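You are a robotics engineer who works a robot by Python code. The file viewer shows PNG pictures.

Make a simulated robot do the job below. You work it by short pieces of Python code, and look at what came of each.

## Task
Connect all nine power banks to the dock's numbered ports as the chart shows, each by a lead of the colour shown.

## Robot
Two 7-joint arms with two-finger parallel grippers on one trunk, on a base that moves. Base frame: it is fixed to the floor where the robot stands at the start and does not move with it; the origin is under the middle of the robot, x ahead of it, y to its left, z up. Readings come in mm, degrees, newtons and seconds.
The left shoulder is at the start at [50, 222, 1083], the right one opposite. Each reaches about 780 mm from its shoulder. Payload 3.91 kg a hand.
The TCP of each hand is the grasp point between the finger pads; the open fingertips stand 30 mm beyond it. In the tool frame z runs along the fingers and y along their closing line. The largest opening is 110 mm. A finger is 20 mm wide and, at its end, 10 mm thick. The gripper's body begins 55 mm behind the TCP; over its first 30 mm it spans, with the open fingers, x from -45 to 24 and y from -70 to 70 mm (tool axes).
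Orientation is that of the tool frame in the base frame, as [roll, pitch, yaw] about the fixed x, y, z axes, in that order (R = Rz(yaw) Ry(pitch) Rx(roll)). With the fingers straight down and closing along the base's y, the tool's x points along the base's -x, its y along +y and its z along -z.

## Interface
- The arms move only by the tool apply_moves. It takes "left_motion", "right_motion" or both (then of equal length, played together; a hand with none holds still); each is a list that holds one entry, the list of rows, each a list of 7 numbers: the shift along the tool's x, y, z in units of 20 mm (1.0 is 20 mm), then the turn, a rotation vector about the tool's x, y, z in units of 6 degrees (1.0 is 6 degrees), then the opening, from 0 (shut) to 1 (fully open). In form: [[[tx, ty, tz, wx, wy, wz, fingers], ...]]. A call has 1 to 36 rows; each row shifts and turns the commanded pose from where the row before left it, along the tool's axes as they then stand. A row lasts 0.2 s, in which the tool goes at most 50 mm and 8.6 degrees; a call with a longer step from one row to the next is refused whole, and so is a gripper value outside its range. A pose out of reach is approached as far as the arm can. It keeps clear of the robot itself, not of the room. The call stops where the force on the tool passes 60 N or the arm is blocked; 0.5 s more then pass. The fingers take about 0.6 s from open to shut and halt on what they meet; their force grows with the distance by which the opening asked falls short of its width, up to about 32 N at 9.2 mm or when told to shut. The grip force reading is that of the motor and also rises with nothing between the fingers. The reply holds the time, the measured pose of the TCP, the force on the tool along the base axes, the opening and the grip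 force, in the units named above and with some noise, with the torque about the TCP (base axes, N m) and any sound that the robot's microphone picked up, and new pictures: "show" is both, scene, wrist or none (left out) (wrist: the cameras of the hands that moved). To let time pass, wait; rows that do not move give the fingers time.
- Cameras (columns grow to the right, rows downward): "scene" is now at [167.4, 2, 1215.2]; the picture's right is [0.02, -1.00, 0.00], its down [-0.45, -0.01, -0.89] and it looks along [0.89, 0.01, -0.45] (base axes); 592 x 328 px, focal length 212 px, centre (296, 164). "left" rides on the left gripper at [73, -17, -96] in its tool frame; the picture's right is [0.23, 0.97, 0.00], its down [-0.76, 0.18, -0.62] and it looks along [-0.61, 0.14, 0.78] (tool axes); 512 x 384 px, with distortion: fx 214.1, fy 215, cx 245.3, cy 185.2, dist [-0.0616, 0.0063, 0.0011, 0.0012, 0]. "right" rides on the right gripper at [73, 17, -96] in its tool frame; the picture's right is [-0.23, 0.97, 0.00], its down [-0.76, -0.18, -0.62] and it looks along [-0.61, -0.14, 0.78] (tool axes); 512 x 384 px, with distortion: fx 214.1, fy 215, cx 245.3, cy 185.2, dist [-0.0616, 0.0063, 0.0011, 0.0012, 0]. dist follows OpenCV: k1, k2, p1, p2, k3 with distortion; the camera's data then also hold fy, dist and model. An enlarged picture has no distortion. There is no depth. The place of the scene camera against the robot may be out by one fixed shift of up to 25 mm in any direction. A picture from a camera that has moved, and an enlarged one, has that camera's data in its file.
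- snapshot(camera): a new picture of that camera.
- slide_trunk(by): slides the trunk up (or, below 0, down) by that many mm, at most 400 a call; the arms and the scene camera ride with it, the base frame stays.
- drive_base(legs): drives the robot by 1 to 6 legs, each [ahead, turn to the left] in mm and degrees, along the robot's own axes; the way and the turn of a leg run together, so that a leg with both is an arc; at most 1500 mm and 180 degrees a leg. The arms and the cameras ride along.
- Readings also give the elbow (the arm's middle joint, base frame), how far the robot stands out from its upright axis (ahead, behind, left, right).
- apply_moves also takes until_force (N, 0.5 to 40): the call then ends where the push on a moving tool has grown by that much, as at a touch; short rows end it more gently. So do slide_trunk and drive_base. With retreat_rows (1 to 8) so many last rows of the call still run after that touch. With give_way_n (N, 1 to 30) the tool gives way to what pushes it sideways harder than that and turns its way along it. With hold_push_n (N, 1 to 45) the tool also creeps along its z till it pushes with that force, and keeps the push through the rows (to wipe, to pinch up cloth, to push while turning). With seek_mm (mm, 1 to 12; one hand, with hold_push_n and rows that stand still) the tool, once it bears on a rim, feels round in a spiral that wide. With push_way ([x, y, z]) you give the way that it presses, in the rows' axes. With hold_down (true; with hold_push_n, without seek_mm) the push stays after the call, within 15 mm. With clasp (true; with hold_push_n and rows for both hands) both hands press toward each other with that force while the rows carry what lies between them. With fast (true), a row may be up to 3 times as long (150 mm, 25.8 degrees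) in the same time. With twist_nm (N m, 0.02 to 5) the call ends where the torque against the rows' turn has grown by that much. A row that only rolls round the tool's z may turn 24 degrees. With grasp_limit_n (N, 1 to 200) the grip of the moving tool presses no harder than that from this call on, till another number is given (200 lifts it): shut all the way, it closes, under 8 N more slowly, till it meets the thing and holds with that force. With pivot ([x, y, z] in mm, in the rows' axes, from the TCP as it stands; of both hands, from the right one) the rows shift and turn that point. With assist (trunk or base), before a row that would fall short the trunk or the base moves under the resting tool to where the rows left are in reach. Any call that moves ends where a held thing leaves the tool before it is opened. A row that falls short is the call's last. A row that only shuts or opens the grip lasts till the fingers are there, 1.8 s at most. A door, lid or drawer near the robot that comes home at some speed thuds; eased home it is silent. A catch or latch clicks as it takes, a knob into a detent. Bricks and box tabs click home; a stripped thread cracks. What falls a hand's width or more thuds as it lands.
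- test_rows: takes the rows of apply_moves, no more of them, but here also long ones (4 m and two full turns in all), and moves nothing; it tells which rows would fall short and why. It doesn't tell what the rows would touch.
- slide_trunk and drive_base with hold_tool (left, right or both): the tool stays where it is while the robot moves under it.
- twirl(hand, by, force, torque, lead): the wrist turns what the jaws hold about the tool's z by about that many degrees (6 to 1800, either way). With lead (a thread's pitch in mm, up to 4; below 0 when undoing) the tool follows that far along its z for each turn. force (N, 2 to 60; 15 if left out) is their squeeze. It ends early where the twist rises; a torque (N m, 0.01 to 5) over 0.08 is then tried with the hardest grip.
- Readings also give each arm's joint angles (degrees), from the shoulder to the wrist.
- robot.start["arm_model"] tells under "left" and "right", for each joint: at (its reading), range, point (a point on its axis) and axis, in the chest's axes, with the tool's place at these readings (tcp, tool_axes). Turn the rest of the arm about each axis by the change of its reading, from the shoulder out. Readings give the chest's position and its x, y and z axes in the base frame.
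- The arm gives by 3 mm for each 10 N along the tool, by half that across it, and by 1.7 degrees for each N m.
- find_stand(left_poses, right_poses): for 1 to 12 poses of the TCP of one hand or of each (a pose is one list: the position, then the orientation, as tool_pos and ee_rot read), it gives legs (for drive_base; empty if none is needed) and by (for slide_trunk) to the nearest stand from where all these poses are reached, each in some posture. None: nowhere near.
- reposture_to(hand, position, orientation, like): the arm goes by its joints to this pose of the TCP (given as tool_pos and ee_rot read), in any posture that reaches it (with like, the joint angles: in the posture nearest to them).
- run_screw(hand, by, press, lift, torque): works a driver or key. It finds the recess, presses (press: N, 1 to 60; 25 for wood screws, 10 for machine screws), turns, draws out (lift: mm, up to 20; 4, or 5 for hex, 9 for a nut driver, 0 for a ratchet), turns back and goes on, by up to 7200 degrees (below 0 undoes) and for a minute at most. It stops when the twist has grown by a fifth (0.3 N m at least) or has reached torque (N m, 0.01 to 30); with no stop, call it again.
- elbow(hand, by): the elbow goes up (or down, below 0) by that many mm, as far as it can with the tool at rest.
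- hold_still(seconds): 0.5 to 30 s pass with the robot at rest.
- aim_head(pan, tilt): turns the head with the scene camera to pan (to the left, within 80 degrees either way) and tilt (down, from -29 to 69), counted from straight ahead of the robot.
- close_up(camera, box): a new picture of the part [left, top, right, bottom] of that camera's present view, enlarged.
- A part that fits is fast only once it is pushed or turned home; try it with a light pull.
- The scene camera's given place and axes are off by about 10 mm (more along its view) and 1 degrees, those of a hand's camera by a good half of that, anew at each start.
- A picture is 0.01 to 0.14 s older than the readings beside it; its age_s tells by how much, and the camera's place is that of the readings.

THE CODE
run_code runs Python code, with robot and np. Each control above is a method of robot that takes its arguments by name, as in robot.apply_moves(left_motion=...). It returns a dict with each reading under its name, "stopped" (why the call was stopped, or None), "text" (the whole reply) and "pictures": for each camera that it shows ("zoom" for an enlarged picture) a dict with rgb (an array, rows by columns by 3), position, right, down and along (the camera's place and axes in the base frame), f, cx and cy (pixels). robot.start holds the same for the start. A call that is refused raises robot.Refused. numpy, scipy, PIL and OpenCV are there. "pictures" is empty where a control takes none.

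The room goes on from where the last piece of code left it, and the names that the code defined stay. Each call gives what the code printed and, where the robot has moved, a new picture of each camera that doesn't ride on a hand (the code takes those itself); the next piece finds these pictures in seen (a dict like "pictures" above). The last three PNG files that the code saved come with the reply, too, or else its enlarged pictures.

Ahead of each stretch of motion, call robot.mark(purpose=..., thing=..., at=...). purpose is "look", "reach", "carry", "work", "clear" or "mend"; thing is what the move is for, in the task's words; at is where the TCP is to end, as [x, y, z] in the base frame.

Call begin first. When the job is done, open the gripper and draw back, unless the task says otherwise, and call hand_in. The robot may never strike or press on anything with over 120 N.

Request:
begin()

```text
The code runs in /workdir/runs/start0.
time: 0.0
left_tool_pos: [371.6, 161.0, 1256.7]
left_ee_rot: [-179.8, 0.1, -179.9]
left_force: [0.9, 0.2, -1.0]
left_wrist_torque: [0.0, 0.0, -0.02]
left_grip_width: 110.0
left_grip_force: 0.0
left_joint angles: [148.2, 28.4, -106.0, 75.2, -43.1, 115.2, -129.7]
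left_elbow: [198.9, 347.3, 1311.7]
right_tool_pos: [406.3, -177.3, 1160.4]
right_ee_rot: [180.0, 0.0, 179.9]
right_force: [0.5, -0.8, -0.5]
right_wrist_torque: [-0.02, 0.02, 0.01]
right_grip_width: 109.9
right_grip_force: 0.0
right_joint angles: [122.8, 37.3, -83.9, 88.7, -62.3, 115.2, -120.9]
right_elbow: [256.8, -386.3, 1218.0]
trunk travel left (down, up): [-325.0, 157.0]
robot x, y, heading: [-0.9, -3.4, -0.0]
stands out: [452.0, 293.0, 418.0, 452.0]
chest position: [-0.2, 1.4, 1082.8]
chest axes: [[1.0, 0.0, 0.0], [0.0, 1.0, 0.0], [0.0, 0.0, 1.0]]
head pan, tilt: [0.9, 26.8]
at 0 s; pictures: scene
```

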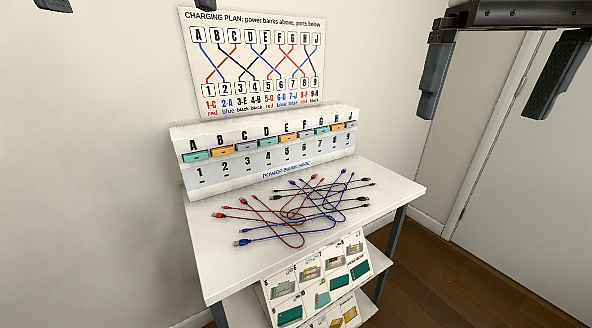

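```python
print(robot.start.keys())
for k,v in robot.start.items():
    if k not in ('pictures','text'): print(k,v)
p=robot.start['pictures']['scene']
print({k:v for k,v in p.items() if k!='rgb'})
r=robot.close_up(camera='scene',box=[165,0,345,125])
r=robot.close_up(camera='scene',box=[160,100,370,210])
r=robot.close_up(camera='scene',box=[200,160,390,260])
```

```text
dict_keys(['stopped', 'text', 'time', 'left_tool_pos', 'left_ee_rot', 'left_force', 'left_wrist_torque', 'left_grip_width', 'left_grip_force', 'left_joint angles', 'left_elbow', 'right_tool_pos', 'right_ee_rot', 'right_force', 'right_wrist_torque', 'right_grip_width', 'right_grip_force', 'right_joint angles', 'right_elbow', 'trunk travel left (down, up)', 'robot x, y, heading', 'stands out', 'chest position', 'chest axes', 'head pan, tilt', 'pictures', 'arm_model'])
stopped None
time 0.0
left_tool_pos [371.6, 161.0, 1256.7]
left_ee_rot [-179.8, 0.1, -179.9]
left_force [0.9, 0.2, -1.0]
left_wrist_torque [0.0, 0.0, -0.02]
left_grip_width 110.0
left_grip_force 0.0
left_joint angles [148.2, 28.4, -106.0, 75.2, -43.1, 115.2, -129.7]
left_elbow [198.9, 347.3, 1311.7]
right_tool_pos [406.3, -177.3, 1160.4]
right_ee_rot [180.0, 0.0, 179.9]
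right_force [0.5, -0.8, -0.5]
right_wrist_torque [-0.02, 0.02, 0.01]
right_grip_width 109.9
right_grip_force 0.0
right_joint angles [122.8, 37.3, -83.9, 88.7, -62.3, 115.2, -120.9]
right_elbow [256.8, -386.3, 1218.0]
trunk travel left (down, up) [-325.0, 157.0]
robot x, y, heading [-0.9, -3.4, -0.0]
stands out [452.0, 293.0, 418.0, 452.0]
chest position [-0.2, 1.4, 1082.8]
chest axes [[1.0, 0.0, 0.0], [0.0, 1.0, 0.0], [0.0, 0.0, 1.0]]
head pan, tilt [0.9, 26.8]
arm_model {'left': {'at': [148.16, 28.41, -105.98, 75.19, -43.15, 115.16, -129.65], 'range': [[-66.0, 170.0], [-23.0, 147.0], [-147.0, 147.0], [2.0, 144.0], [-164.0, 164.0], [-115.0, 115.0], [-172.0, 172.0]], 'point': [[50.0, 157.8, 0.0], [50.0, 222.2, 0.0], [91.4, 264.7, 66.7], [197.6, 346.9, 227.2], [257.4, 296.3, 279.7], [370.6, 160.1, 363.2], [370.6, 160.0, 308.2]], 'axis': [[0.0, -1.0, 0.0], [-0.8496, 0.0, 0.5275], [-0.4639, -0.4758, -0.7472], [0.7477, 0.2421, -0.6184], [-0.578, 0.6958, -0.4264], [0.7692, 0.6391, 0.0003], [-0.0011, 0.0009, 1.0]], 'slides': [False, False, False, False, False, False, False], 'tcp': [370.8, 159.9, 173.2], 'tool_axes': [[-1.0, -0.0012, -0.0011], [-0.0012, 1.0, -0.0009], [0.0011, -0.0009, -1.0]]}, 'right': {'at': [122.76, 37.32, -83.9, 88.72, -62.31, 115.16, -120.91], 'range': [[-66.0, 170.0], [-23.0, 147.0], [-147.0, 147.0], [2.0, 144.0], [-164.0, 164.0], [-115.0, 115.0], [-172.0, 172.0]], 'point': [[50.0, -157.8, 0.0], [50.0, -222.2, 0.0], [109.7, -276.4, 38.4], [258.0, -386.9, 136.4], [314.0, -327.7, 184.0], [404.9, -175.6, 267.2], [404.9, -175.6, 212.2]], 'axis': [[0.0, -1.0, 0.0], [0.5411, 0.0, -0.841], [0.6688, -0.6063, 0.4303], [-0.5922, -0.0845, 0.8013], [0.4644, 0.7769, 0.4251], [-0.8583, 0.5132, -0.0003], [0.0003, -0.0002, -1.0]], 'slides': [False, False, False, False, False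, False, False], 'tcp': [405.0, -175.6, 77.2], 'tool_axes': [[-1.0, -0.0006, -0.0003], [-0.0006, 1.0, -0.0002], [0.0003, -0.0002, -1.0]]}}
{'position': array([ 167.4,    2. , 1215.2]), 'right': array([ 0.0154, -0.9999,  0.    ]), 'down': array([-0.4508, -0.0069, -0.8926]), 'along': array([ 0.8925,  0.0137, -0.4509]), 'f': 212.1, 'cx': 296.0, 'cy': 164.0, 'age_s': 0.045}
at 0 s; pictures: 002_zoom.png, 003_zoom.png, 004_zoom.png
```

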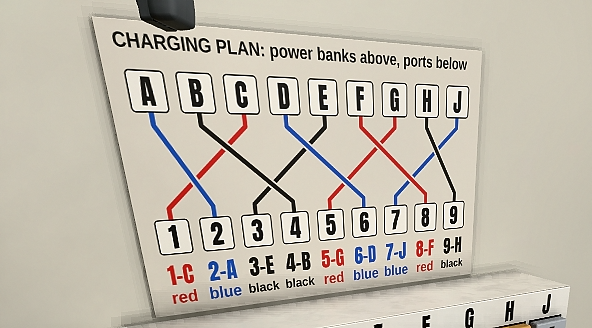

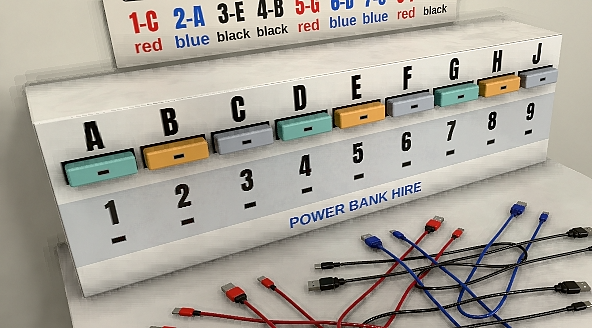

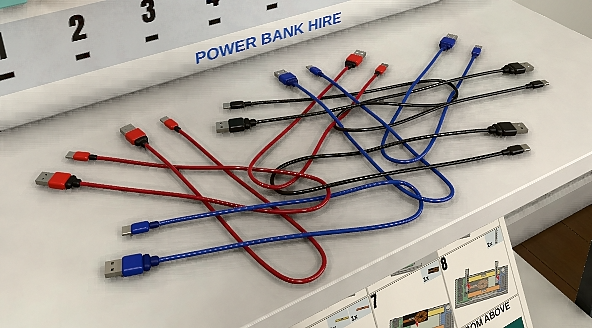

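```python
r=robot.close_up(camera='scene',box=[170,130,270,190])
r=robot.close_up(camera='scene',box=[200,190,300,255])
r=robot.close_up(camera='scene',box=[280,160,380,220])
```

```text
at 0 s; pictures: 005_zoom.png, 006_zoom.png, 007_zoom.png
```

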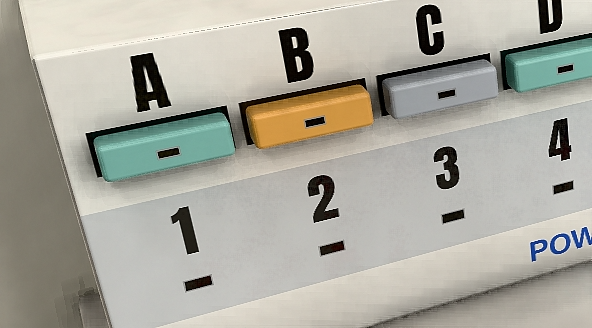

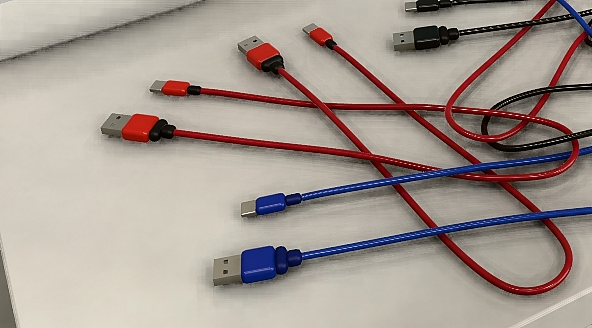

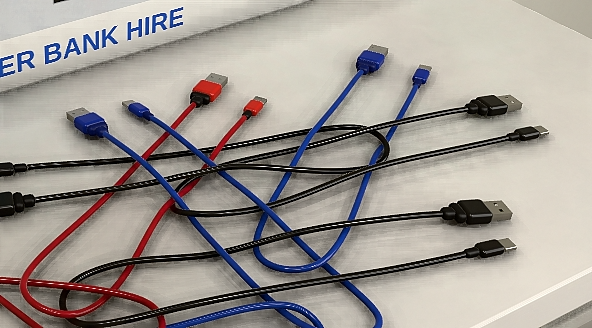

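```python
from PIL import Image
r=robot.snapshot(camera='left'); Image.fromarray(r['pictures']['left']['rgb']).save('l.png'); print({k:v for k,v in r['pictures']['left'].items() if k!='rgb'})
r=robot.snapshot(camera='right'); Image.fromarray(r['pictures']['right']['rgb']).save('r.png')
r=robot.close_up(camera='scene',box=[180,200,430,328]); Image.fromarray(r['pictures']['zoom']['rgb']).save('z.png');print({k:v for k,v in r['pictures']['zoom'].items() if k!='rgb'})
```

```text
{'position': array([ 298.2,  141.7, 1353.5]), 'right': array([-2.282e-01,  9.737e-01, -8.000e-04]), 'down': array([0.7612, 0.1789, 0.6233]), 'along': array([ 0.607 ,  0.1415, -0.782 ]), 'f': 214.1, 'cx': 245.3, 'cy': 185.2, 'fy': 215.0, 'dist': array([-0.0616,  0.0063,  0.0011,  0.0012,  0.    ]), 'model': 'radial', 'age_s': 0.03}
{'position': array([ 167.4,    2. , 1215.2]), 'right': array([ 0.0154, -0.9999,  0.    ]), 'down': array([-0.4508, -0.0069, -0.8926]), 'along': array([ 0.8925,  0.0137, -0.4509]), 'f': 502.3, 'cx': 274.7, 'cy': -60.4, 'age_s': 0.045}
at 0 s; pictures: l.png, r.png, z.png
```

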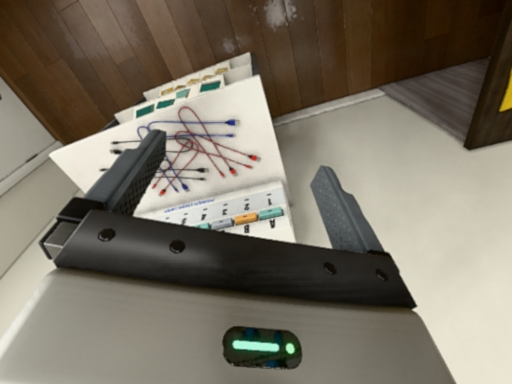

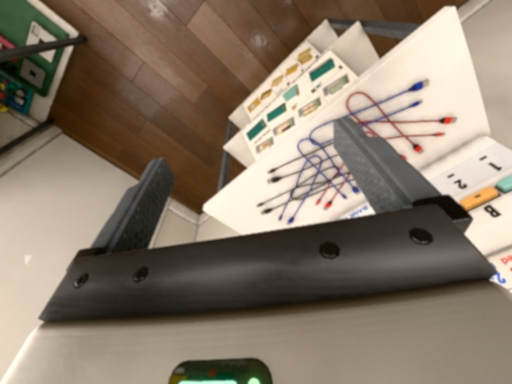

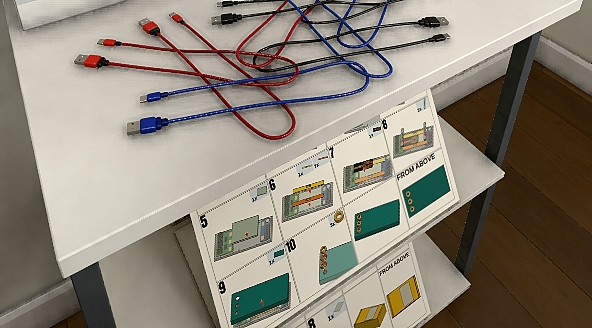

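```python
import cv2, pickle
from PIL import Image, ImageDraw
from scipy.spatial.transform import Rotation as Rot
np.set_printoptions(precision=2,suppress=True,linewidth=160)
def ray(p,u,v):
    if 'dist' in p and p.get('dist') is not None and np.any(np.array(p['dist'])!=0):
        K=np.array([[p['f'],0,p['cx']],[0,p.get('fy',p['f']),p['cy']],[0,0,1.]])
        x,y=cv2.undistortPointsIter(np.array([[[u,v]]],float),K,np.array(p['dist'],float),None,None,(3,50,1e-9))[0,0]
    else:
        x=(u-p['cx'])/p['f']; y=(v-p['cy'])/p.get('fy',p['f'])
    d=x*np.array(p['right'])+y*np.array(p['down'])+np.array(p['along'])
    return np.array(p['position'],float), d/np.linalg.norm(d)
def proj(p,X):
    X=np.atleast_2d(X)-p['position']
    c=np.stack([X@p['right'],X@p['down'],X@p['along']],1)
    if 'dist' in p and p.get('dist') is not None and np.any(np.array(p['dist'])!=0):
        K=np.array([[p['f'],0,p['cx']],[0,p.get('fy',p['f']),p['cy']],[0,0,1.]])
        return cv2.projectPoints(c,np.zeros(3),np.zeros(3),K,np.array(p['dist'],float))[0][:,0]
    return np.stack([p['cx']+p['f']*c[:,0]/c[:,2],p['cy']+p.get('fy',p['f'])*c[:,1]/c[:,2]],1)
def tri(*obs):
    A=np.zeros((3,3));b=np.zeros(3);rs=[]
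    for p,u,v in obs:
        o,d=ray(p,u,v);M=np.eye(3)-np.outer(d,d);A+=M;b+=M@o;rs.append((o,M))
    X=np.linalg.solve(A,b)
    return X,[round(float(np.linalg.norm(M@(X-o))),1) for o,M in rs]
def onz(p,u,v,z):
    o,d=ray(p,u,v); return o+d*(z-o[2])/d[2]
def onplane(p,u,v,P0,n):
    o,d=ray(p,u,v); return o+d*((P0-o)@n)/(d@n)
def zoom(cam,box,name=None):
    p=robot.close_up(camera=cam,box=[int(b) for b in box])['pictures']['zoom']
    if name: Image.fromarray(p['rgb']).save(name)
    return p
def snap(cam,name=None):
    p=robot.snapshot(camera=cam)['pictures'][cam]
    if name: Image.fromarray(p['rgb']).save(name)
    return p
zl=zoom('left',[120,50,320,250],'a.png')
zr=zoom('right',[300,0,510,240],'b.png')
zs=zoom('scene',[150,90,430,310],'c.png')
for z in (zl,zr,zs): print(z['rgb'].shape,{k:v for k,v in z.items() if k!='rgb'})
```

```text
(384, 512, 3) {'position': array([ 298.2,  141.7, 1353.5]), 'right': array([-0.23,  0.97, -0.  ]), 'down': array([0.76, 0.18, 0.62]), 'along': array([ 0.61,  0.14, -0.78]), 'f': 395.0, 'cx': 306.5, 'cy': 261.7, 'age_s': 0.03}
(384, 512, 3) {'position': array([ 331.7, -158.2, 1256. ]), 'right': array([ 0.23,  0.97, -0.  ]), 'down': array([ 0.76, -0.18,  0.62]), 'along': array([ 0.61, -0.14, -0.78]), 'f': 302.9, 'cx': 78.0, 'cy': 299.7, 'age_s': 0.045}
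(328, 592, 3) {'position': array([ 167.4,    2. , 1215.2]), 'right': array([ 0.02, -1.  ,  0.  ]), 'down': array([-0.45, -0.01, -0.89]), 'along': array([ 0.89,  0.01, -0.45]), 'f': 316.3, 'cx': 304.9, 'cy': 110.3, 'age_s': 0.045}
at 0 s; pictures: a.png, b.png, c.png
```

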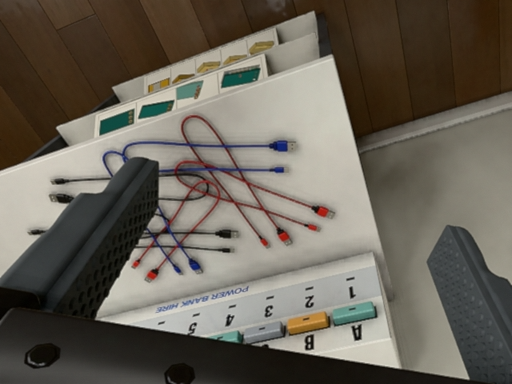

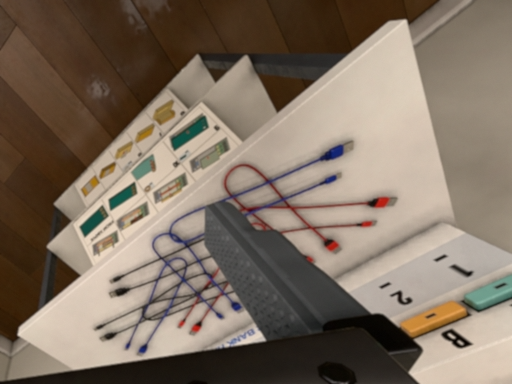

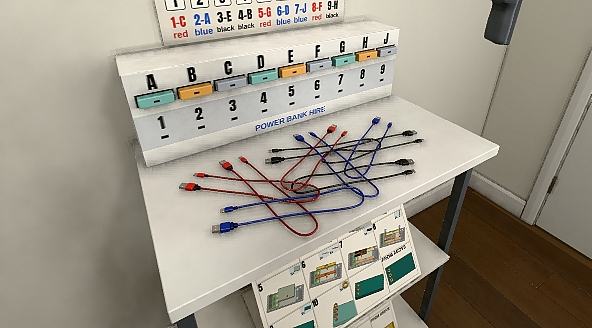

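```python
print('FL',tri((zs,168,313),(zl,332,56),(zr,404,20)))
print('FR',tri((zs,499,146),(zr,19,327)))
print('blueA',tri((zs,228,227),(zl,279,147),(zr,333,154)))
print('redA',tri((zs,191,187),(zl,323,211),(zr,381,202)))
print('p1',tri((zs,163,136),(zl,350,279),(zr,440,258)))
print('p2',tri((zs,201,128),(zl,309,288),(zr,385,285)))
print('p3',tri((zs,234,121),(zl,269,297)))
print('p5',tri((zs,293,108),(zl,195,315)))
print('A',tri((zs,156,101),(zl,355,312),(zr,494,290)))
print('B',tri((zs,197,92),(zl,309,321),(zr,435,319)))
print('dockBL',tri((zs,146,166),(zl,372,252),(zr,441,222)))
```

```text
FL (array([388.81, 183.23, 823.57]), [13.9, 12.0, 10.5])
FR (array([ 623.93, -319.19,  919.85]), [0.9, 0.9])
blueA (array([510.35, 139.78, 835.73]), [16.3, 14.1, 10.7])
redA (array([592.58, 222.79, 840.61]), [16.0, 13.5, 11.1])
p1 (array([665.88, 285.67, 898.04]), [12.5, 10.3, 12.1])
p2 (array([700.01, 227.81, 896.8 ]), [14.7, 12.0, 10.9])
p3 (array([756.65, 173.8 , 884.38]), [11.9, 11.9])
p5 (array([842.6 ,  53.19, 872.19]), [14.1, 14.1])
A (array([665.95, 284.82, 969.91]), [13.8, 11.1, 10.9])
B (array([690.54, 222.75, 978.21]), [17.0, 13.9, 9.0])
dockBL (array([645.29, 321.06, 844.25]), [12.3, 10.7, 12.8])
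at 0 s; pictures: none, as the robot has not moved
```

```python
from scipy.optimize import least_squares
def adj(p,x):
    q=dict(p); R=np.stack([p['right'],p['down'],p['along']],1)
    R2=R@Rot.from_rotvec(np.radians(x[3:6])).as_matrix()
    q['position']=p['position']+R@x[:3]; q['right'],q['down'],q['along']=R2.T
    return q
zports=[(163,136),(201,128),(234,121),(265,114),(293,108),(318,102),(341,97),(362,92),(381,88)]
def model(x):
    th=np.radians(x[0]); n=np.array([np.cos(th),np.sin(th),0]); r=np.array([np.sin(th),-np.cos(th),0]); up=np.array([0,0,1.])
    P1=x[1:4]; s=x[4]; zt=x[5]
    return n,r,up,P1,s,zt
def res(x):
    n,r,up,P1,s,zt=model(x)
    S,L,R_=adj(zs,x[6:12]),adj(zl,x[12:18]),adj(zr,x[18:24])
    e=[]
    def ob(c,X,u,v): e.extend(proj(c,X)[0]-[u,v])
    for i,(u,v) in enumerate(zports): ob(S,P1+r*s*i,u,v)
    ob(L,P1,350,279);ob(L,P1+r*s,309,288);ob(L,P1+2*r*s,269,297);ob(L,P1+4*r*s,195,315);ob(R_,P1,440,258);ob(R_,P1+r*s,385,285)
    A=P1-n*x[24]+up*x[25]
    ob(S,A,156,101);ob(L,A,355,312);ob(R_,A,494,290);ob(S,A+r*s,197,92);ob(L,A+r*s,309,321);ob(R_,A+r*s,435,319)
    FL=np.array([x[26],x[27],zt]);FR=np.array([x[28],x[29],zt])
    ob(S,FL,168,313);ob(L,FL,332,56);ob(R_,FL,404,20);ob(S,FR,499,146);ob(R_,FR,19,327)
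    B=np.array([x[30],x[31],zt+8]);ob(S,B,228,227);ob(L,B,279,147);ob(R_,B,333,154)
    B=np.array([x[32],x[33],zt+8]);ob(S,B,191,187);ob(L,B,323,211);ob(R_,B,381,202)
    e.extend(x[6:9]/18);e.extend(x[9:12]/1);e.extend(x[12:15]/4);e.extend(x[15:18]/.5);e.extend(x[18:21]/4);e.extend(x[21:24]/.5)
    return np.array(e)
x0=np.zeros(34);x0[:6]=[35,666,286,898,72,835];x0[24:34]=[20,75,389,183,700,-350,510,140,592,222]
s=least_squares(res,x0);x=s.x
print(x[:6],'\n',x[6:12],x[12:18],x[18:24],'\n',x[24:]);print(np.round(s.fun,1))
n,r,up,P1,sp,zt=model(x)
P5=P1+4*sp*r
for nm,X in (('FL',np.r_[x[26:28],zt]),('FR',np.r_[x[28:30],zt]),('robot',np.zeros(3))):
    print(nm,(X-P5)@n,(X-P5)@r)
print(P5)
```

```text
[ 29.38 676.27 302.34 873.48  67.52 807.18] 
 [-32.98  48.44   8.09   2.1    0.59   0.86] [-1.97 -1.85 -2.37  0.81  0.29  0.2 ] [ 1.65  3.23  0.51 -0.1  -0.22 -0.2 ] 
 [   2.56   77.79  384.04  194.73  733.16 -377.02  510.2   152.38  598.35  239.02]
[ 2.2  1.2  0.4  0.7  0.2  0.  -0.7 -0.  -1.2 -0.5 -0.8 -0.4 -0.4 -0.9  0.2 -1.   1.4 -1.7 -0.   0.1  0.3  0.1  0.9 -0.2  0.3 -1.7 -0.2  1.   0.5 -0.7  1.
 -1.1 -0.4  0.9  3.1  0.1 -1.4  0.8  0.4  1.2 -4.4 -2.  -0.1  0.5 -0.6 -0.2  0.6  0.6 -0.3  2.5 -0.1  1.6  0.3 -1.6 -0.2 -0.8  0.6 -0.3 -1.1  1.1 -0.5  0.3
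 -0.4  0.4 -1.8  2.7  0.4  2.1  0.6  0.9 -0.5 -0.5 -0.6  1.6  0.6  0.4  0.4  0.8  0.1 -0.2 -0.4 -0.4]
FL -307.4495029400244 -319.66781928364674
FR -283.6949606808102 349.82649285603503
robot -737.6277675868821 -338.3664633432938
[808.76  66.99 873.48]
at 0 s; pictures: none, as the robot has not moved
```

```python
zl2=zoom('left',[215,165,305,232],'a.png')
zr2=zoom('right',[412,125,512,225],'b.png')
zs2=zoom('scene',[155,115,295,205],'c.png')
```

```text
at 0 s; pictures: a.png, b.png, c.png
```

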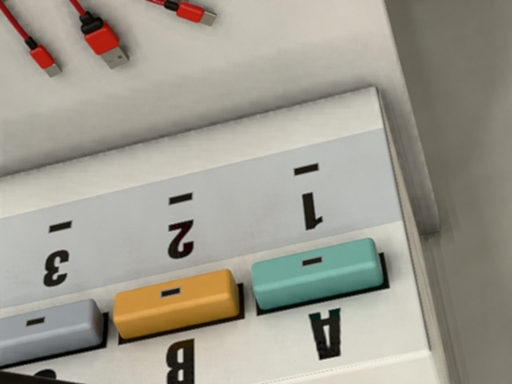

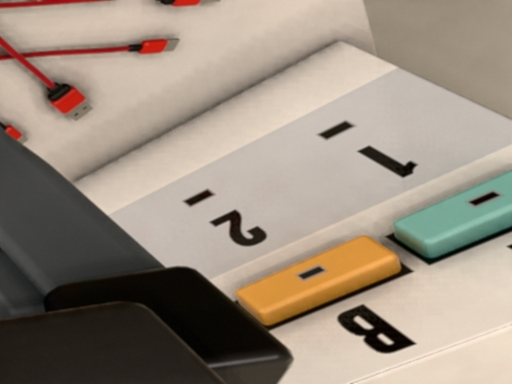

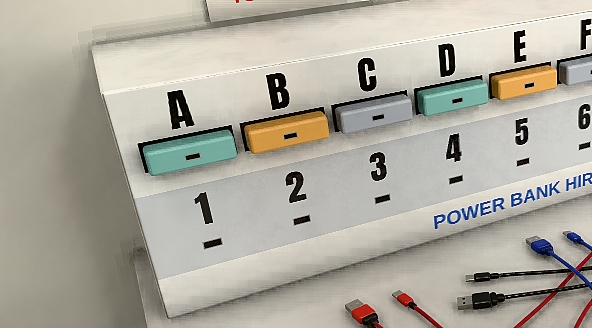

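```python
zs3=zoom('scene',[270,100,380,175],'c.png')
OB={'bl':[('L',zl2,376,87),('R',zr2,340,42),('S',zs2,167,317)],
'band0':[('L',zl2,383,129),('R',zr2,399,69),('S',zs2,156,279)],
'band1':[('L',zl2,404,221),('S',zs2,134,199)],
'tl':[('L',zl2,430,350),('S',zs2,102,94)],
'p1':[('L',zl2,306.5,170),('R',zr2,336,130),('S',zs2,212,243)],
'p2':[('L',zl2,181,199),('R',zr2,199.5,198),('S',zs2,302,219)],
'p3':[('L',zl2,61,226.5),('S',zs2,382,199)],
'A':[('L',zl2,312,262),('R',zr2,484,199),('S',zs2,193.5,157)],
'B':[('L',zl2,170,293),('R',zr2,312,273),('S',zs2,290.5,135.5)],
'C':[('L',zl2,36,321.5),('S',zs2,377,117)],
'rA':[('L',zl2,100,38),('R',zr2,67,98),('S',zs2,365,316)],
'FL':[('S',zs,168,313),('L',zl,332,56),('R',zr,404,20)],
'FR':[('S',zs,499,146),('R',zr,19,327)],
'bA':[('S',zs,228,227),('L',zl,279,147),('R',zr,333,154)],
}
for k,o in OB.items():
    o2=[a[1:] for a in o if a[0]!='S']
    if len(o2)==2: 
        X,e=tri(*o2); s_=[a for a in o if a[0]=='S'][0]
        print(k,X,e,proj(s_[1],X)[0]-s_[2:])
```

```text
bl [655.01 340.69 823.21] [7.4, 7.4] [-27.4   21.76]
band0 [653.92 338.87 861.39] [7.3, 7.3] [-26.71  21.26]
p1 [676.36 302.67 878.77] [6.9, 6.9] [-28.26  22.77]
p2 [713.35 244.88 877.37] [6.0, 6.0] [-29.12  24.24]
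A [663.24 293.68 960.81] [5.9, 5.9] [-29.93  23.71]
B [700.18 235.94 959.51] [5.3, 5.3] [-29.46  25.45]
rA [659.91 188.16 821.15] [6.6, 6.6] [-32.93  22.78]
FL [387.11 195.52 809.4 ] [7.3, 7.3] [-20.63  14.26]
bA [513.98 153.56 817.55] [7.3, 7.3] [-17.34  10.71]
at 0 s; pictures: c.png
```

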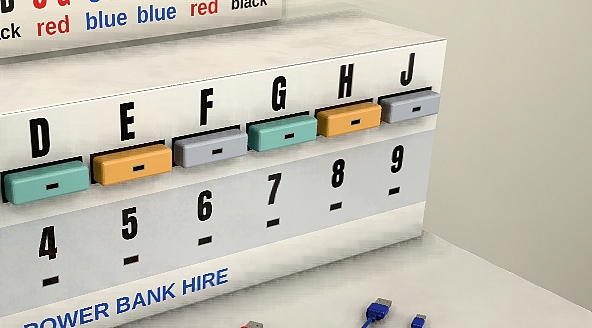

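```python
for k,uv in zip('p4 p5 p6 p7 p8 p9'.split(),[(50.5,281),(130.5,259),(205,240.5),(273,223),(335.5,206.5),(394.5,191)]): OB.setdefault(k,[]).append(('S',zs3,*uv))
for k,uv in zip('DEFGHJ',[(52,186),(138.5,168),(217,151),(289,136),(355,122),(417,109)]): OB.setdefault(k,[]).append(('S',zs3,*uv))
OB['br']=[('S',zs3,422,236)];OB['tr']=[('S',zs3,446,39)]
LET='ABCDEFGHJ'
def pts(x):
    n,r,up,P1,s,zt=model(x); P={}
    for i in range(9):
        P['p%d'%(i+1)]=P1+r*s*i; P[LET[i]]=P1+r*s*i-n*x[24]+up*x[25]
    b=P1-r*x[32]; b2=P1+r*(8*s+x[32])
    P['bl']=np.r_[b[:2],x[33]];P['br']=np.r_[b2[:2],x[33]];P['tl']=np.r_[b[:2],x[34]];P['tr']=np.r_[b2[:2],x[34]]
    P['band0']=np.r_[b[:2],x[35]];P['band1']=np.r_[b[:2],x[36]]
    P['FL']=np.r_[x[26:28],zt];P['FR']=np.r_[x[28:30],zt];P['bA']=np.r_[x[30:32],zt+7];P['rA']=np.r_[x[37:39],zt+7]
    return P
def res(x):
    P=pts(x);e=[];cx={'S':x[6:12],'L':x[12:18],'R':x[18:24]}
    for k,o in OB.items():
        for c,p,u,v in o: e.extend((proj(adj(p,cx[c]),P[k])[0]-[u,v])/(1.5 if k in('FL','FR','bA','rA','tl','bl','br') else .7))
    e.extend(x[6:9]/18);e.extend(x[9:12]/1);e.extend(x[12:15]/4);e.extend(x[15:18]/.5);e.extend(x[18:21]/4);e.extend(x[21:24]/.5)
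    return np.array(e)
x0=np.zeros(39);x0[:6]=[32,676,302,878,68,815];x0[24:39]=[16,82,387,195,700,-350,514,153,44,820,1000,860,930,660,188]
s=least_squares(res,x0,loss='soft_l1');x=s.x
print(x[:6],'\n',x[6:12],x[12:18],x[18:24],'\n',x[24:]);print(np.round(s.fun,1))
n,r,up,P1,sp,zt=model(x)
P5=P1+4*sp*r
for nm,X in (('FL',np.r_[x[26:28],zt]),('FR',np.r_[x[28:30],zt]),('robot',np.zeros(3))):
    print(nm,(X-P5)@n,(X-P5)@r)
print(P5); x_init=x.copy()
```

```text
[ 31.39 686.23 303.4  874.7   69.53 813.03] 
 [-24.54  15.3   12.55  -0.39   0.08   0.49] [-0.56 -2.73 -6.1  -0.09 -0.12 -0.54] [ 1.56  2.65  2.92 -0.57 -0.26  0.48] 
 [  15.69   82.15  391.4   191.36  731.35 -375.35  517.29  149.46   43.87  819.44 1008.84  856.28  927.15  666.48  185.42]
[-0.3 -0.1  0.4 -0.2  1.   0.5  1.6 -0.4  0.6 -0.1  1.8  0.3 -1.7 -0.3 -0.3 -0.5 -0.5  0.6  0.7 -0.4  0.1  0.2 -0.6  1.7  0.7  0.2  0.   0.3 -0.3  0.2 -0.7
  1.2 -0.5  0.9  0.3 -0.4  0.4 -0.2 -0.2 -0.2 -1.5 -1.1  0.9 -0.7  0.3 -1.  -0.7  0.1 -0.6  0.3  1.   0.1  0.3 -0.7 -0.4  0.4 -0.3 -0.8  0.8  0.8 -0.1  0.7
  0.6 -0.   0.1  2.7  0.2  1.   0.1 -0.5  0.  -0.5  0.2  0.1 -0.4  0.   0.4  1.3 -0.3  0.1 -0.2 -0.3  0.4 -0.3 -0.5  0.1 -0.3 -0.  -0.5 -0.4 -0.1  0.2  0.
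 -0.2  0.4 -0.2 -0.8 -0.  -0.  -0.6  1.7  0.6 -1.4  0.9  0.7 -0.4  0.1  0.5 -0.1 -0.7 -1.5 -0.2 -0.2 -1.1  0.4  0.7  0.7 -1.1 -0.5  1. ]
FL -310.0337758372296 -336.0375780293326
FR -315.00371573296127 324.7972315867591
robot -743.8227656353587 -376.54207380565583
[831.09  65.98 874.7 ]
at 0 s; pictures: none, as the robot has not moved
```

```python
import time
AM=robot.start['arm_model']
def fk(h,q,full=False):
    m=AM[h];R=np.eye(3);t=np.zeros(3);P=[];Ax=[]
    for i in range(7):
        a=np.array(m['axis'][i]);a=a/np.linalg.norm(a);p=np.array(m['point'][i])
        P.append(R@p+t);Ax.append(R@a)
        Ri=Rot.from_rotvec(a*np.radians(q[i]-m['at'][i])).as_matrix()
        t=R@(p-Ri@p)+t;R=R@Ri
    T=R@np.array(m['tcp'])+t;Rt=R@np.array(m['tool_axes']).T
    return (T,Rt,np.array(P),np.array(Ax)) if full else (T,Rt)
def ik(h,T,Rt,q0,it=150,margin=3):
    q=np.array(q0,float);rg=np.array(AM[h]['range']);lo=rg[:,0]+margin;hi=rg[:,1]-margin
    def f(q):
        t,R=fk(h,q);return np.r_[t-T,np.degrees(Rot.from_matrix(R@Rt.T).as_rotvec())*4,(q-q0)*0.01]
    s=least_squares(f,np.clip(q,lo+.1,hi-.1),bounds=(lo,hi),max_nfev=it)
    return s.x,np.linalg.norm(s.fun[:6])
Sx=x_init[6:12]
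z4=zoom('scene',[200,160,390,260]);z4=adj(z4,Sx)
PL={'B1A':((150,261),(106,269)),'B1C':((152,226),(122,231)),'R1A':((74,182),(38,179)),'R1C':((92,157),(67,155)),'R2A':((143,142),(125,128)),'R2C':((177,128),(163,118)),
'K1C':((247,104),(224,105)),'K1A':((250,123),(217,127)),'B2A':((293,83),(278,73)),'B2C':((320,74),(310,67)),'R3A':((349,66),(362,52)),'R3C':((378,72),(386,64)),
'B3A':((444,47),(453,35)),'B3C':((474,55),(479,45)),'K2A':((504,70),(530,65)),'K2C':((529,86),(548,82)),'K3A':((492,130),(525,128)),'K3C':((505,152),(529,147))}
PT={}
for k,(a,b) in PL.items():
    A=onz(z4,*a,zt+6)-P5;B=onz(z4,*b,zt+6)-P5;c=(A+B)/2;d=B-A
    PT[k]=(c@r,c@n,np.degrees(np.arctan2(-d@r,d@n)))
    print(k,np.round(PT[k]),round(np.linalg.norm(d)))
pr=robot.snapshot(camera='right')['pictures']['right']
print(onz(pr,50,122,0),onz(pr,0,150,0),onz(pr,165,205,0),onz(pr,80,40,100))
```

```text
B1A [-242. -221.   73.] 31
B1C [-224. -190.   72.] 23
R1A [-266. -100.   52.] 32
R1C [-240.  -77.   52.] 23
R2A [-188.  -72.   14.] 31
R2C [-153.  -72.   14.] 23
K1C [-85. -77.  63.] 23
K1A [-102. -107.   70.] 32
B2A [-18. -60.   8.] 26
B2C [ 17. -63.   5.] 18
R3A [ 69. -66. -60.] 35
R3C [ 83. -97. -63.] 20
B3A [186. -89. -60.] 33
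B3C [ 199. -122.  -57.] 26
K2A [ 209. -173. -103.] 33
K2C [ 203. -208. -102.] 23
K3A [ 117. -248. -116.] 32
K3C [ 101. -273. -104.] 25
[  523.7  -1485.63     0.  ] [  594.1  -2030.19     0.  ] [ 1360.7  -1071.57     0.  ] [ 206.7  -928.42  100.  ]
at 0 s; pictures: 018_zoom.png
```

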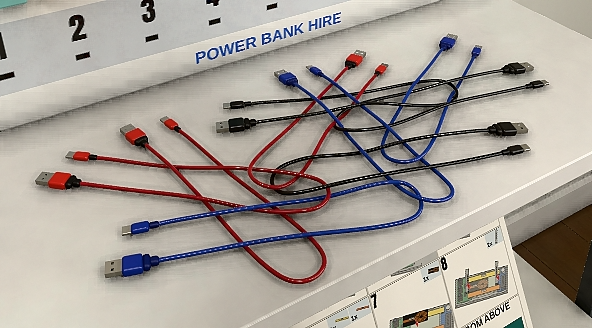

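```python
def Rtool(psi,al):
    d=np.array([np.cos(np.radians(psi)),np.sin(np.radians(psi)),0]);a=np.radians(al);u=np.array([0,0,1.])
    z=np.sin(a)*d-np.cos(a)*u;x=-np.cos(a)*d-np.sin(a)*u
    return np.stack([x,np.cross(z,x),z],1)
q0={'left':np.array([70,35,-50,70,-40,60,-100.]),'right':np.array([70,35,-50,70,-40,60,-100.])}
def ikbest(h,T,R,seeds=None):
    best=None
    for sd in seeds or [q0[h],np.array(AM[h]['at']),np.array([60,40,-40,70,-60,70,0.]),np.array([60,40,-40,70,60,-70,0.])]:
        q,e=ik(h,T,R,sd,60)
        if best is None or e<best[1]: best=(q,e)
        if e<1: break
    return best
for D,cz in ((660,1150),):
    print('D',D,cz)
    for k,(rr,nn,ps) in PT.items():
        R=Rtool(ps,30);T=np.array([D+nn,-rr,zt+5-cz])-30*R[:,2]
        o=[]
        for h in('left','right'):
            q,e=ikbest(h,T,R);o.append((np.round(q).astype(int).tolist(),round(e),round(fk(h,q,1)[2][3][2]+cz-zt)))
        print(k,o)
    for i in (0,2,4,6,8):
      for hh,nn in((60,-12),(142,-28)):
        R=Rtool(0,30);T=np.array([D+nn,-(i-4)*69.5,zt+hh-cz])-30*R[:,2]
        o=[]
        for h in('left','right'):
            q,e=ikbest(h,T,R);o.append((np.round(q).astype(int).tolist(),round(e),round(fk(h,q,1)[2][3][2]+cz-zt)))
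        print(i+1,hh,o)
```

```text
D 660 1150
B1A [([72, 38, -95, 104, -127, 102, -39], 0, 260), ([46, -20, -56, 61, -145, 73, 167], 0, 154)]
B1C [([76, 32, -98, 95, -124, 98, -41], 0, 270), ([56, -15, -67, 56, 51, -65, -11], 0, 186)]
R1A [([76, 35, -96, 83, -129, 82, -73], 0, 275), ([71, -20, -90, 39, 67, -45, 11], 44, 247)]
R1C [([79, 28, -100, 74, -126, 80, -73], 0, 282), ([72, -20, -90, 34, 72, -45, 5], 37, 252)]
R2A [([74, 34, -93, 85, -132, 67, -103], 0, 265), ([71, -20, -90, 39, 49, -57, 54], 25, 249)]
R2C [([76, 29, -96, 83, -132, 68, -100], 0, 268), ([72, -20, -90, 35, 51, -59, 51], 2, 251)]
K1C [([83, -4, -112, 45, -108, 83, -61], 0, 292), ([66, 2, -73, 51, -109, 58, 161], 0, 222)]
K1A [([83, 1, -110, 56, -108, 88, -50], 0, 295), ([74, 3, -91, 57, -92, 51, 160], 0, 253)]
B2A [([81, 6, -105, 66, -123, 64, -98], 0, 285), ([80, 5, -104, 65, -122, 57, -114], 0, 281)]
B2C [([81, 1, -106, 62, -121, 63, -100], 0, 287), ([79, 11, -102, 71, -125, 60, -111], 0, 278)]
R3A [([73, 4, -89, 51, -96, 50, 165], 0, 252), ([82, -9, -113, 39, -107, 81, -66], 0, 288)]
R3C [([84, 5, -110, 60, -79, 39, 169], 0, 297), ([83, -1, -111, 54, -109, 85, -55], 0, 295)]
B3A [([71, -20, -80, 26, -104, 52, 163], 0, 249), ([82, 18, -105, 69, -119, 84, -61], 0, 290)]
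B3C [([74, -15, -96, 44, 78, -48, 5], 0, 259), ([79, 26, -101, 83, -125, 88, -59], 0, 280)]
K2A [([73, -20, -89, 28, 103, -62, -63], 3, 256), ([81, 20, -104, 72, -105, 99, -23], 0, 289)]
K2C [([63, -12, -74, 49, -102, 68, 131], 0, 214), ([80, 24, -102, 83, -106, 102, -16], 0, 283)]
K3A [([60, 5, -73, 72, -99, 76, 124], 0, 191), ([83, 11, -107, 78, -91, 100, 4], 0, 294)]
K3C [([47, 9, -62, 89, -114, 80, 140], 0, 143), ([82, 10, -107, 87, -95, 101, 3], 0, 291)]
1 60 [([79, 42, -89, 71, -113, 57, -143], 0, 293), ([77, -20, -90, 41, 50, -54, 69], 123, 278)]
1 142 [([86, 46, -84, 80, -111, 68, -143], 0, 322), ([87, -20, -90, 45, 59, -61, 69], 111, 324)]
3 60 [([83, 25, -96, 70, -117, 60, -125], 0, 303), ([79, -20, -90, 31, 56, -61, 58], 32, 286)]
3 142 [([91, 28, -92, 78, -113, 70, -125], 0, 340), ([89, -20, -90, 34, 64, -70, 58], 19, 333)]
5 60 [([87, 1, -104, 52, -111, 60, -118], 0, 315), ([87, 1, -104, 52, -111, 60, -118], 0, 315)]
5 142 [([95, 5, -100, 62, -108, 69, -117], 0, 360), ([95, 5, -100, 62, -108, 69, -117], 0, 360)]
7 60 [([79, -20, -90, 31, 56, -61, 58], 32, 286), ([83, 25, -96, 70, -117, 60, -125], 0, 303)]
7 142 [([89, -20, -90, 34, 64, -70, 58], 19, 333), ([91, 28, -92, 78, -113, 70, -125], 0, 340)]
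9 60 [([77, -20, -90, 41, 50, -54, 69], 123, 278), ([79, 42, -89, 71, -113, 57, -143], 0, 293)]
9 142 [([87, -20, -90, 45, 59, -61, 69], 111, 324), ([86, 46, -84, 80, -111, 68, -143], 0, 322)]
at 0 s; pictures: none, as the robot has not moved
```

```python
D=655;H=x_init[0];tgt=P5[:2]-D*n[:2]
def simlegs(legs,s=(-0.9,-3.4,0)):
    x_,y_,h=s;out=[]
    for a,t in legs:
        for k in range(20):
            hm=np.radians(h+t/40);x_+=a/20*np.cos(hm);y_+=a/20*np.sin(hm);h+=t/20;out.append((x_,y_,h))
    return np.array(out)
def mk(v): return [[0,v[0]],[v[1],0],[190,H-v[0]],[40,0]]
s=least_squares(lambda v:simlegs(mk(v))[-1,:2]-tgt,[-65,200]);legs=np.round(mk(s.x),1).tolist();print(legs,tgt)
o=simlegs(legs);print(o[::8], ((o[:,:2]-P5[:2])@n[:2])[::8])
robot.mark(purpose='reach',thing='dock and leads on the table',at=[float(P5[0]-250*n[0]),float(P5[1]-250*n[1]),1230])
r_=robot.drive_base(legs=legs);print(r_['text'])
```

```text
[[0.0, -70.8], [250.7, 0.0], [190.0, 102.2], [40.0, 0.0]] [ 271.94 -275.17]
[[  -0.9    -3.4    -3.54]
 [  -0.9    -3.4   -31.86]
 [  -0.9    -3.4   -60.18]
 [  19.71  -62.59  -70.8 ]
 [  52.69 -157.29  -70.8 ]
 [  85.07 -248.98  -65.69]
 [ 137.46 -301.83  -24.81]
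 [ 211.67 -307.5    16.07]
 [ 246.22 -290.85   31.4 ]
 [ 259.88 -282.52   31.4 ]] [-746.36 -746.36 -746.36 -759.59 -780.77 -800.88 -783.69 -723.29 -685.12 -669.12]
time: 9.9
left_tool_pos: [501.3, 66.5, 1256.0]
left_ee_rot: [-180.0, 0.0, -147.9]
left_force: [-0.7, -0.7, 0.5]
left_wrist_torque: [-0.02, 0.02, 0.04]
left_grip_width: 110.0
left_grip_force: 0.1
left_joint angles: [148.1, 28.4, -105.8, 75.2, -43.2, 115.2, -129.6]
left_elbow: [256.9, 132.6, 1310.3]
right_tool_pos: [709.7, -199.2, 1159.9]
right_ee_rot: [-180.0, 0.0, -147.8]
right_force: [0.1, -0.9, -0.5]
right_wrist_torque: [-0.02, 0.02, 0.0]
right_grip_width: 109.9
right_grip_force: 0.0
right_joint angles: [122.7, 37.3, -83.8, 88.8, -62.4, 115.2, -120.8]
right_elbow: [694.7, -457.1, 1219.1]
trunk travel left (down, up): [-325.0, 157.0]
robot x, y, heading: [271.9, -267.6, 31.9]
stands out: [452.0, 293.0, 417.0, 452.0]
chest position: [272.7, -265.3, 1082.1]
chest axes: [[0.8476, 0.5307, -0.0005], [-0.5307, 0.8476, 0.0], [0.0005, 0.0003, 1.0]]
head pan, tilt: [0.9, 26.8]
cut short: leg 3
at 10 s; pictures: scene
```

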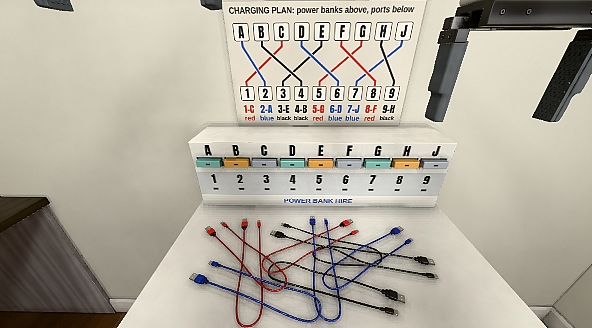

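```python
print(r_['stopped'])
PICS={}
def keep(name,cam,box=None,save=None):
    r=robot.close_up(camera=cam,box=[int(b) for b in box]) if box is not None else robot.snapshot(camera=cam)
    p=r['pictures']['zoom' if box is not None else cam]; p['cam']=cam; p['r']={k:v for k,v in r.items() if k not in('pictures','text')}
    PICS[name]=p
    if save: Image.fromarray(p['rgb']).save(save)
    return p
p=keep('s1a','scene',[190,130,330,210]);print(p['r'])
keep('s1b','scene',[320,130,460,210]);keep('s1c','scene',[180,205,330,328]);keep('s1d','scene',[300,205,450,328])
keep('l1','left',None,'a.png');keep('r1','right',None,'b.png')
for i in range(3):
    p=snap('left');print(p['position'],p['right'],p['along'])
```

```text
None
{'stopped': None, '4.10 times; it has an f, cx and cy of its own': ''}
[ 449.    12.2 1353.2] [-0.71  0.7  -0.  ] [ 0.44  0.44 -0.78]
[ 449.    12.2 1353.2] [-0.71  0.7  -0.  ] [ 0.44  0.44 -0.78]
[ 449.    12.2 1353.2] [-0.71  0.7  -0.  ] [ 0.44  0.44 -0.78]
at 10 s; pictures: a.png, b.png
```

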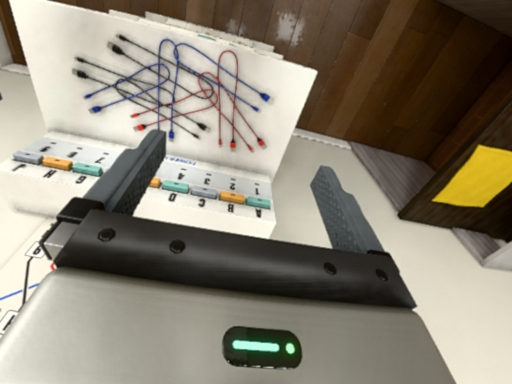

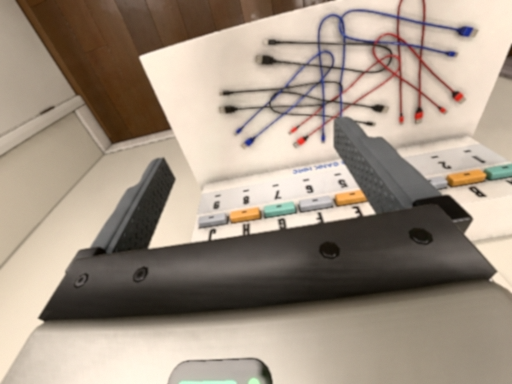

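```python
keep('l1a','left',[0,125,140,230]);keep('l1b','left',[140,135,280,240])
keep('r1a','right',[190,135,370,270]);keep('r1b','right',[392,115,512,205])
keep('l1c','left',[65,20,185,145],'a.png');keep('l1d','left',[150,30,290,160],'b.png');keep('r1c','right',[215,10,395,150],'c.png');keep('r1d','right',[332,0,492,135])
```

```text
at 10 s; pictures: a.png, b.png, c.png
```

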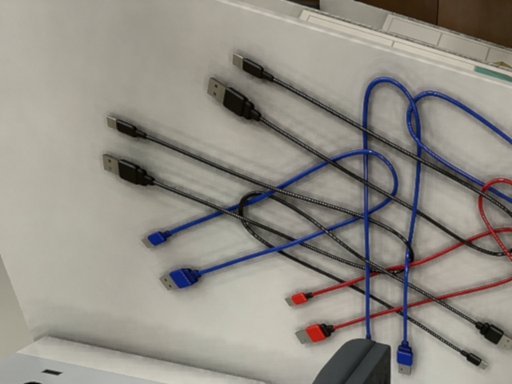

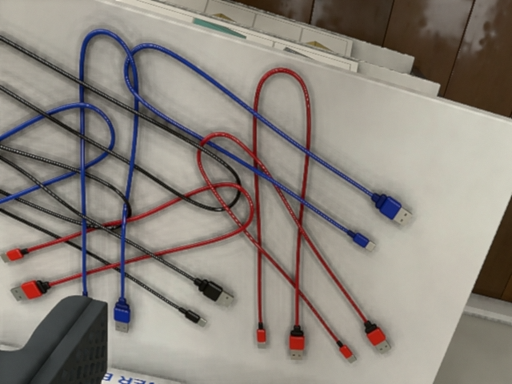

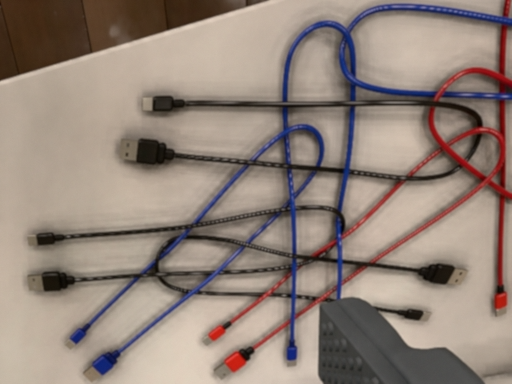

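```python
robot.mark(purpose='look',thing='leads and dock',at=[501,66,1326])
a=robot.slide_trunk(by=70);print(a['text'])
a=robot.aim_head(pan=0,tilt=48);print(a['text']);print({k:v for k,v in a['pictures']['scene'].items() if k!='rgb'})
LAST=a
```

```text
time: 11.4
left_tool_pos: [501.9, 66.2, 1325.1]
left_ee_rot: [-180.0, 0.0, -147.9]
left_force: [-0.6, 0.2, 0.3]
left_wrist_torque: [0.0, 0.0, 0.02]
left_grip_width: 110.0
left_grip_force: 0.1
left_joint angles: [148.1, 28.3, -105.7, 74.8, -43.2, 115.5, -129.7]
left_elbow: [256.9, 132.3, 1379.2]
right_tool_pos: [707.9, -200.5, 1230.1]
right_ee_rot: [-180.0, 0.1, -148.0]
right_force: [-0.2, 0.9, -0.9]
right_wrist_torque: [0.03, 0.01, 0.03]
right_grip_width: 109.9
right_grip_force: 0.0
right_joint angles: [122.8, 37.3, -83.8, 88.5, -62.3, 115.3, -120.9]
right_elbow: [696.1, -457.2, 1288.1]
trunk travel left (down, up): [-395.0, 87.0]
robot x, y, heading: [272.1, -267.4, 32.0]
stands out: [452.0, 293.0, 417.0, 452.0]
chest position: [273.5, -266.6, 1150.4]
chest axes: [[0.8476, 0.5307, -0.0003], [-0.5307, 0.8476, 0.0], [0.0003, 0.0001, 1.0]]
head pan, tilt: [0.9, 26.8]
time: 12.6
left_tool_pos: [501.0, 65.9, 1326.0]
left_ee_rot: [-180.0, 0.1, -147.9]
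left_force: [-0.6, 1.6, 0.2]
left_wrist_torque: [0.02, -0.02, 0.0]
left_grip_width: 110.0
left_grip_force: 0.0
left_joint angles: [148.1, 28.3, -105.7, 74.8, -43.2, 115.5, -129.7]
left_elbow: [257.1, 130.7, 1379.2]
right_tool_pos: [708.3, -200.7, 1230.3]
right_ee_rot: [180.0, 0.0, -147.9]
right_force: [0.5, 0.3, 0.3]
right_wrist_torque: [-0.01, 0.0, 0.0]
right_grip_width: 109.9
right_grip_force: 0.1
right_joint angles: [122.9, 37.2, -83.8, 88.5, -62.3, 115.4, -120.9]
right_elbow: [696.1, -457.2, 1288.1]
trunk travel left (down, up): [-395.0, 87.0]
robot x, y, heading: [272.1, -267.5, 32.0]
stands out: [451.0, 293.0, 417.0, 452.0]
chest position: [273.3, -266.8, 1150.4]
chest axes: [[0.8476, 0.5307, 0.0], [-0.5307, 0.8476, 0.0], [0.0, 0.0, 1.0]]
head pan, tilt: [-0.1, 48.0]
{'position': array([ 395.5, -188.9, 1239.7]), 'right': array([ 0.53, -0.85,  0.  ]), 'down': array([-0.63, -0.39, -0.67]), 'along': array([ 0.57,  0.35, -0.74]), 'f': 212.1, 'cx': 296.0, 'cy': 164.0, 'age_s': 0.033}
at 13 s; pictures: scene
```

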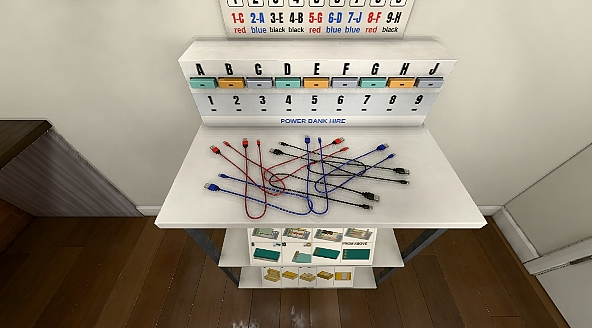

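```python
keep('s2a','scene',[185,65,325,135]);keep('s2b','scene',[310,65,450,135])
keep('s2c','scene',[200,130,320,200]);keep('s2d','scene',[290,130,415,200]);keep('s2e','scene',[200,165,320,230]);keep('s2f','scene',[290,165,410,230])
keep('l2','left');keep('r2','right')
def big(p,name,s=2):
    Image.fromarray(p['rgb']).resize((p['rgb'].shape[1]*s,p['rgb'].shape[0]*s),Image.BICUBIC).save(name)
big(keep('t','scene',[235,145,335,205]),'a.png');big(keep('t2','scene',[285,140,385,200]),'b.png');big(keep('t3','scene',[235,168,335,224]),'c.png')
```

```text
at 13 s; pictures: a.png, b.png, c.png
```

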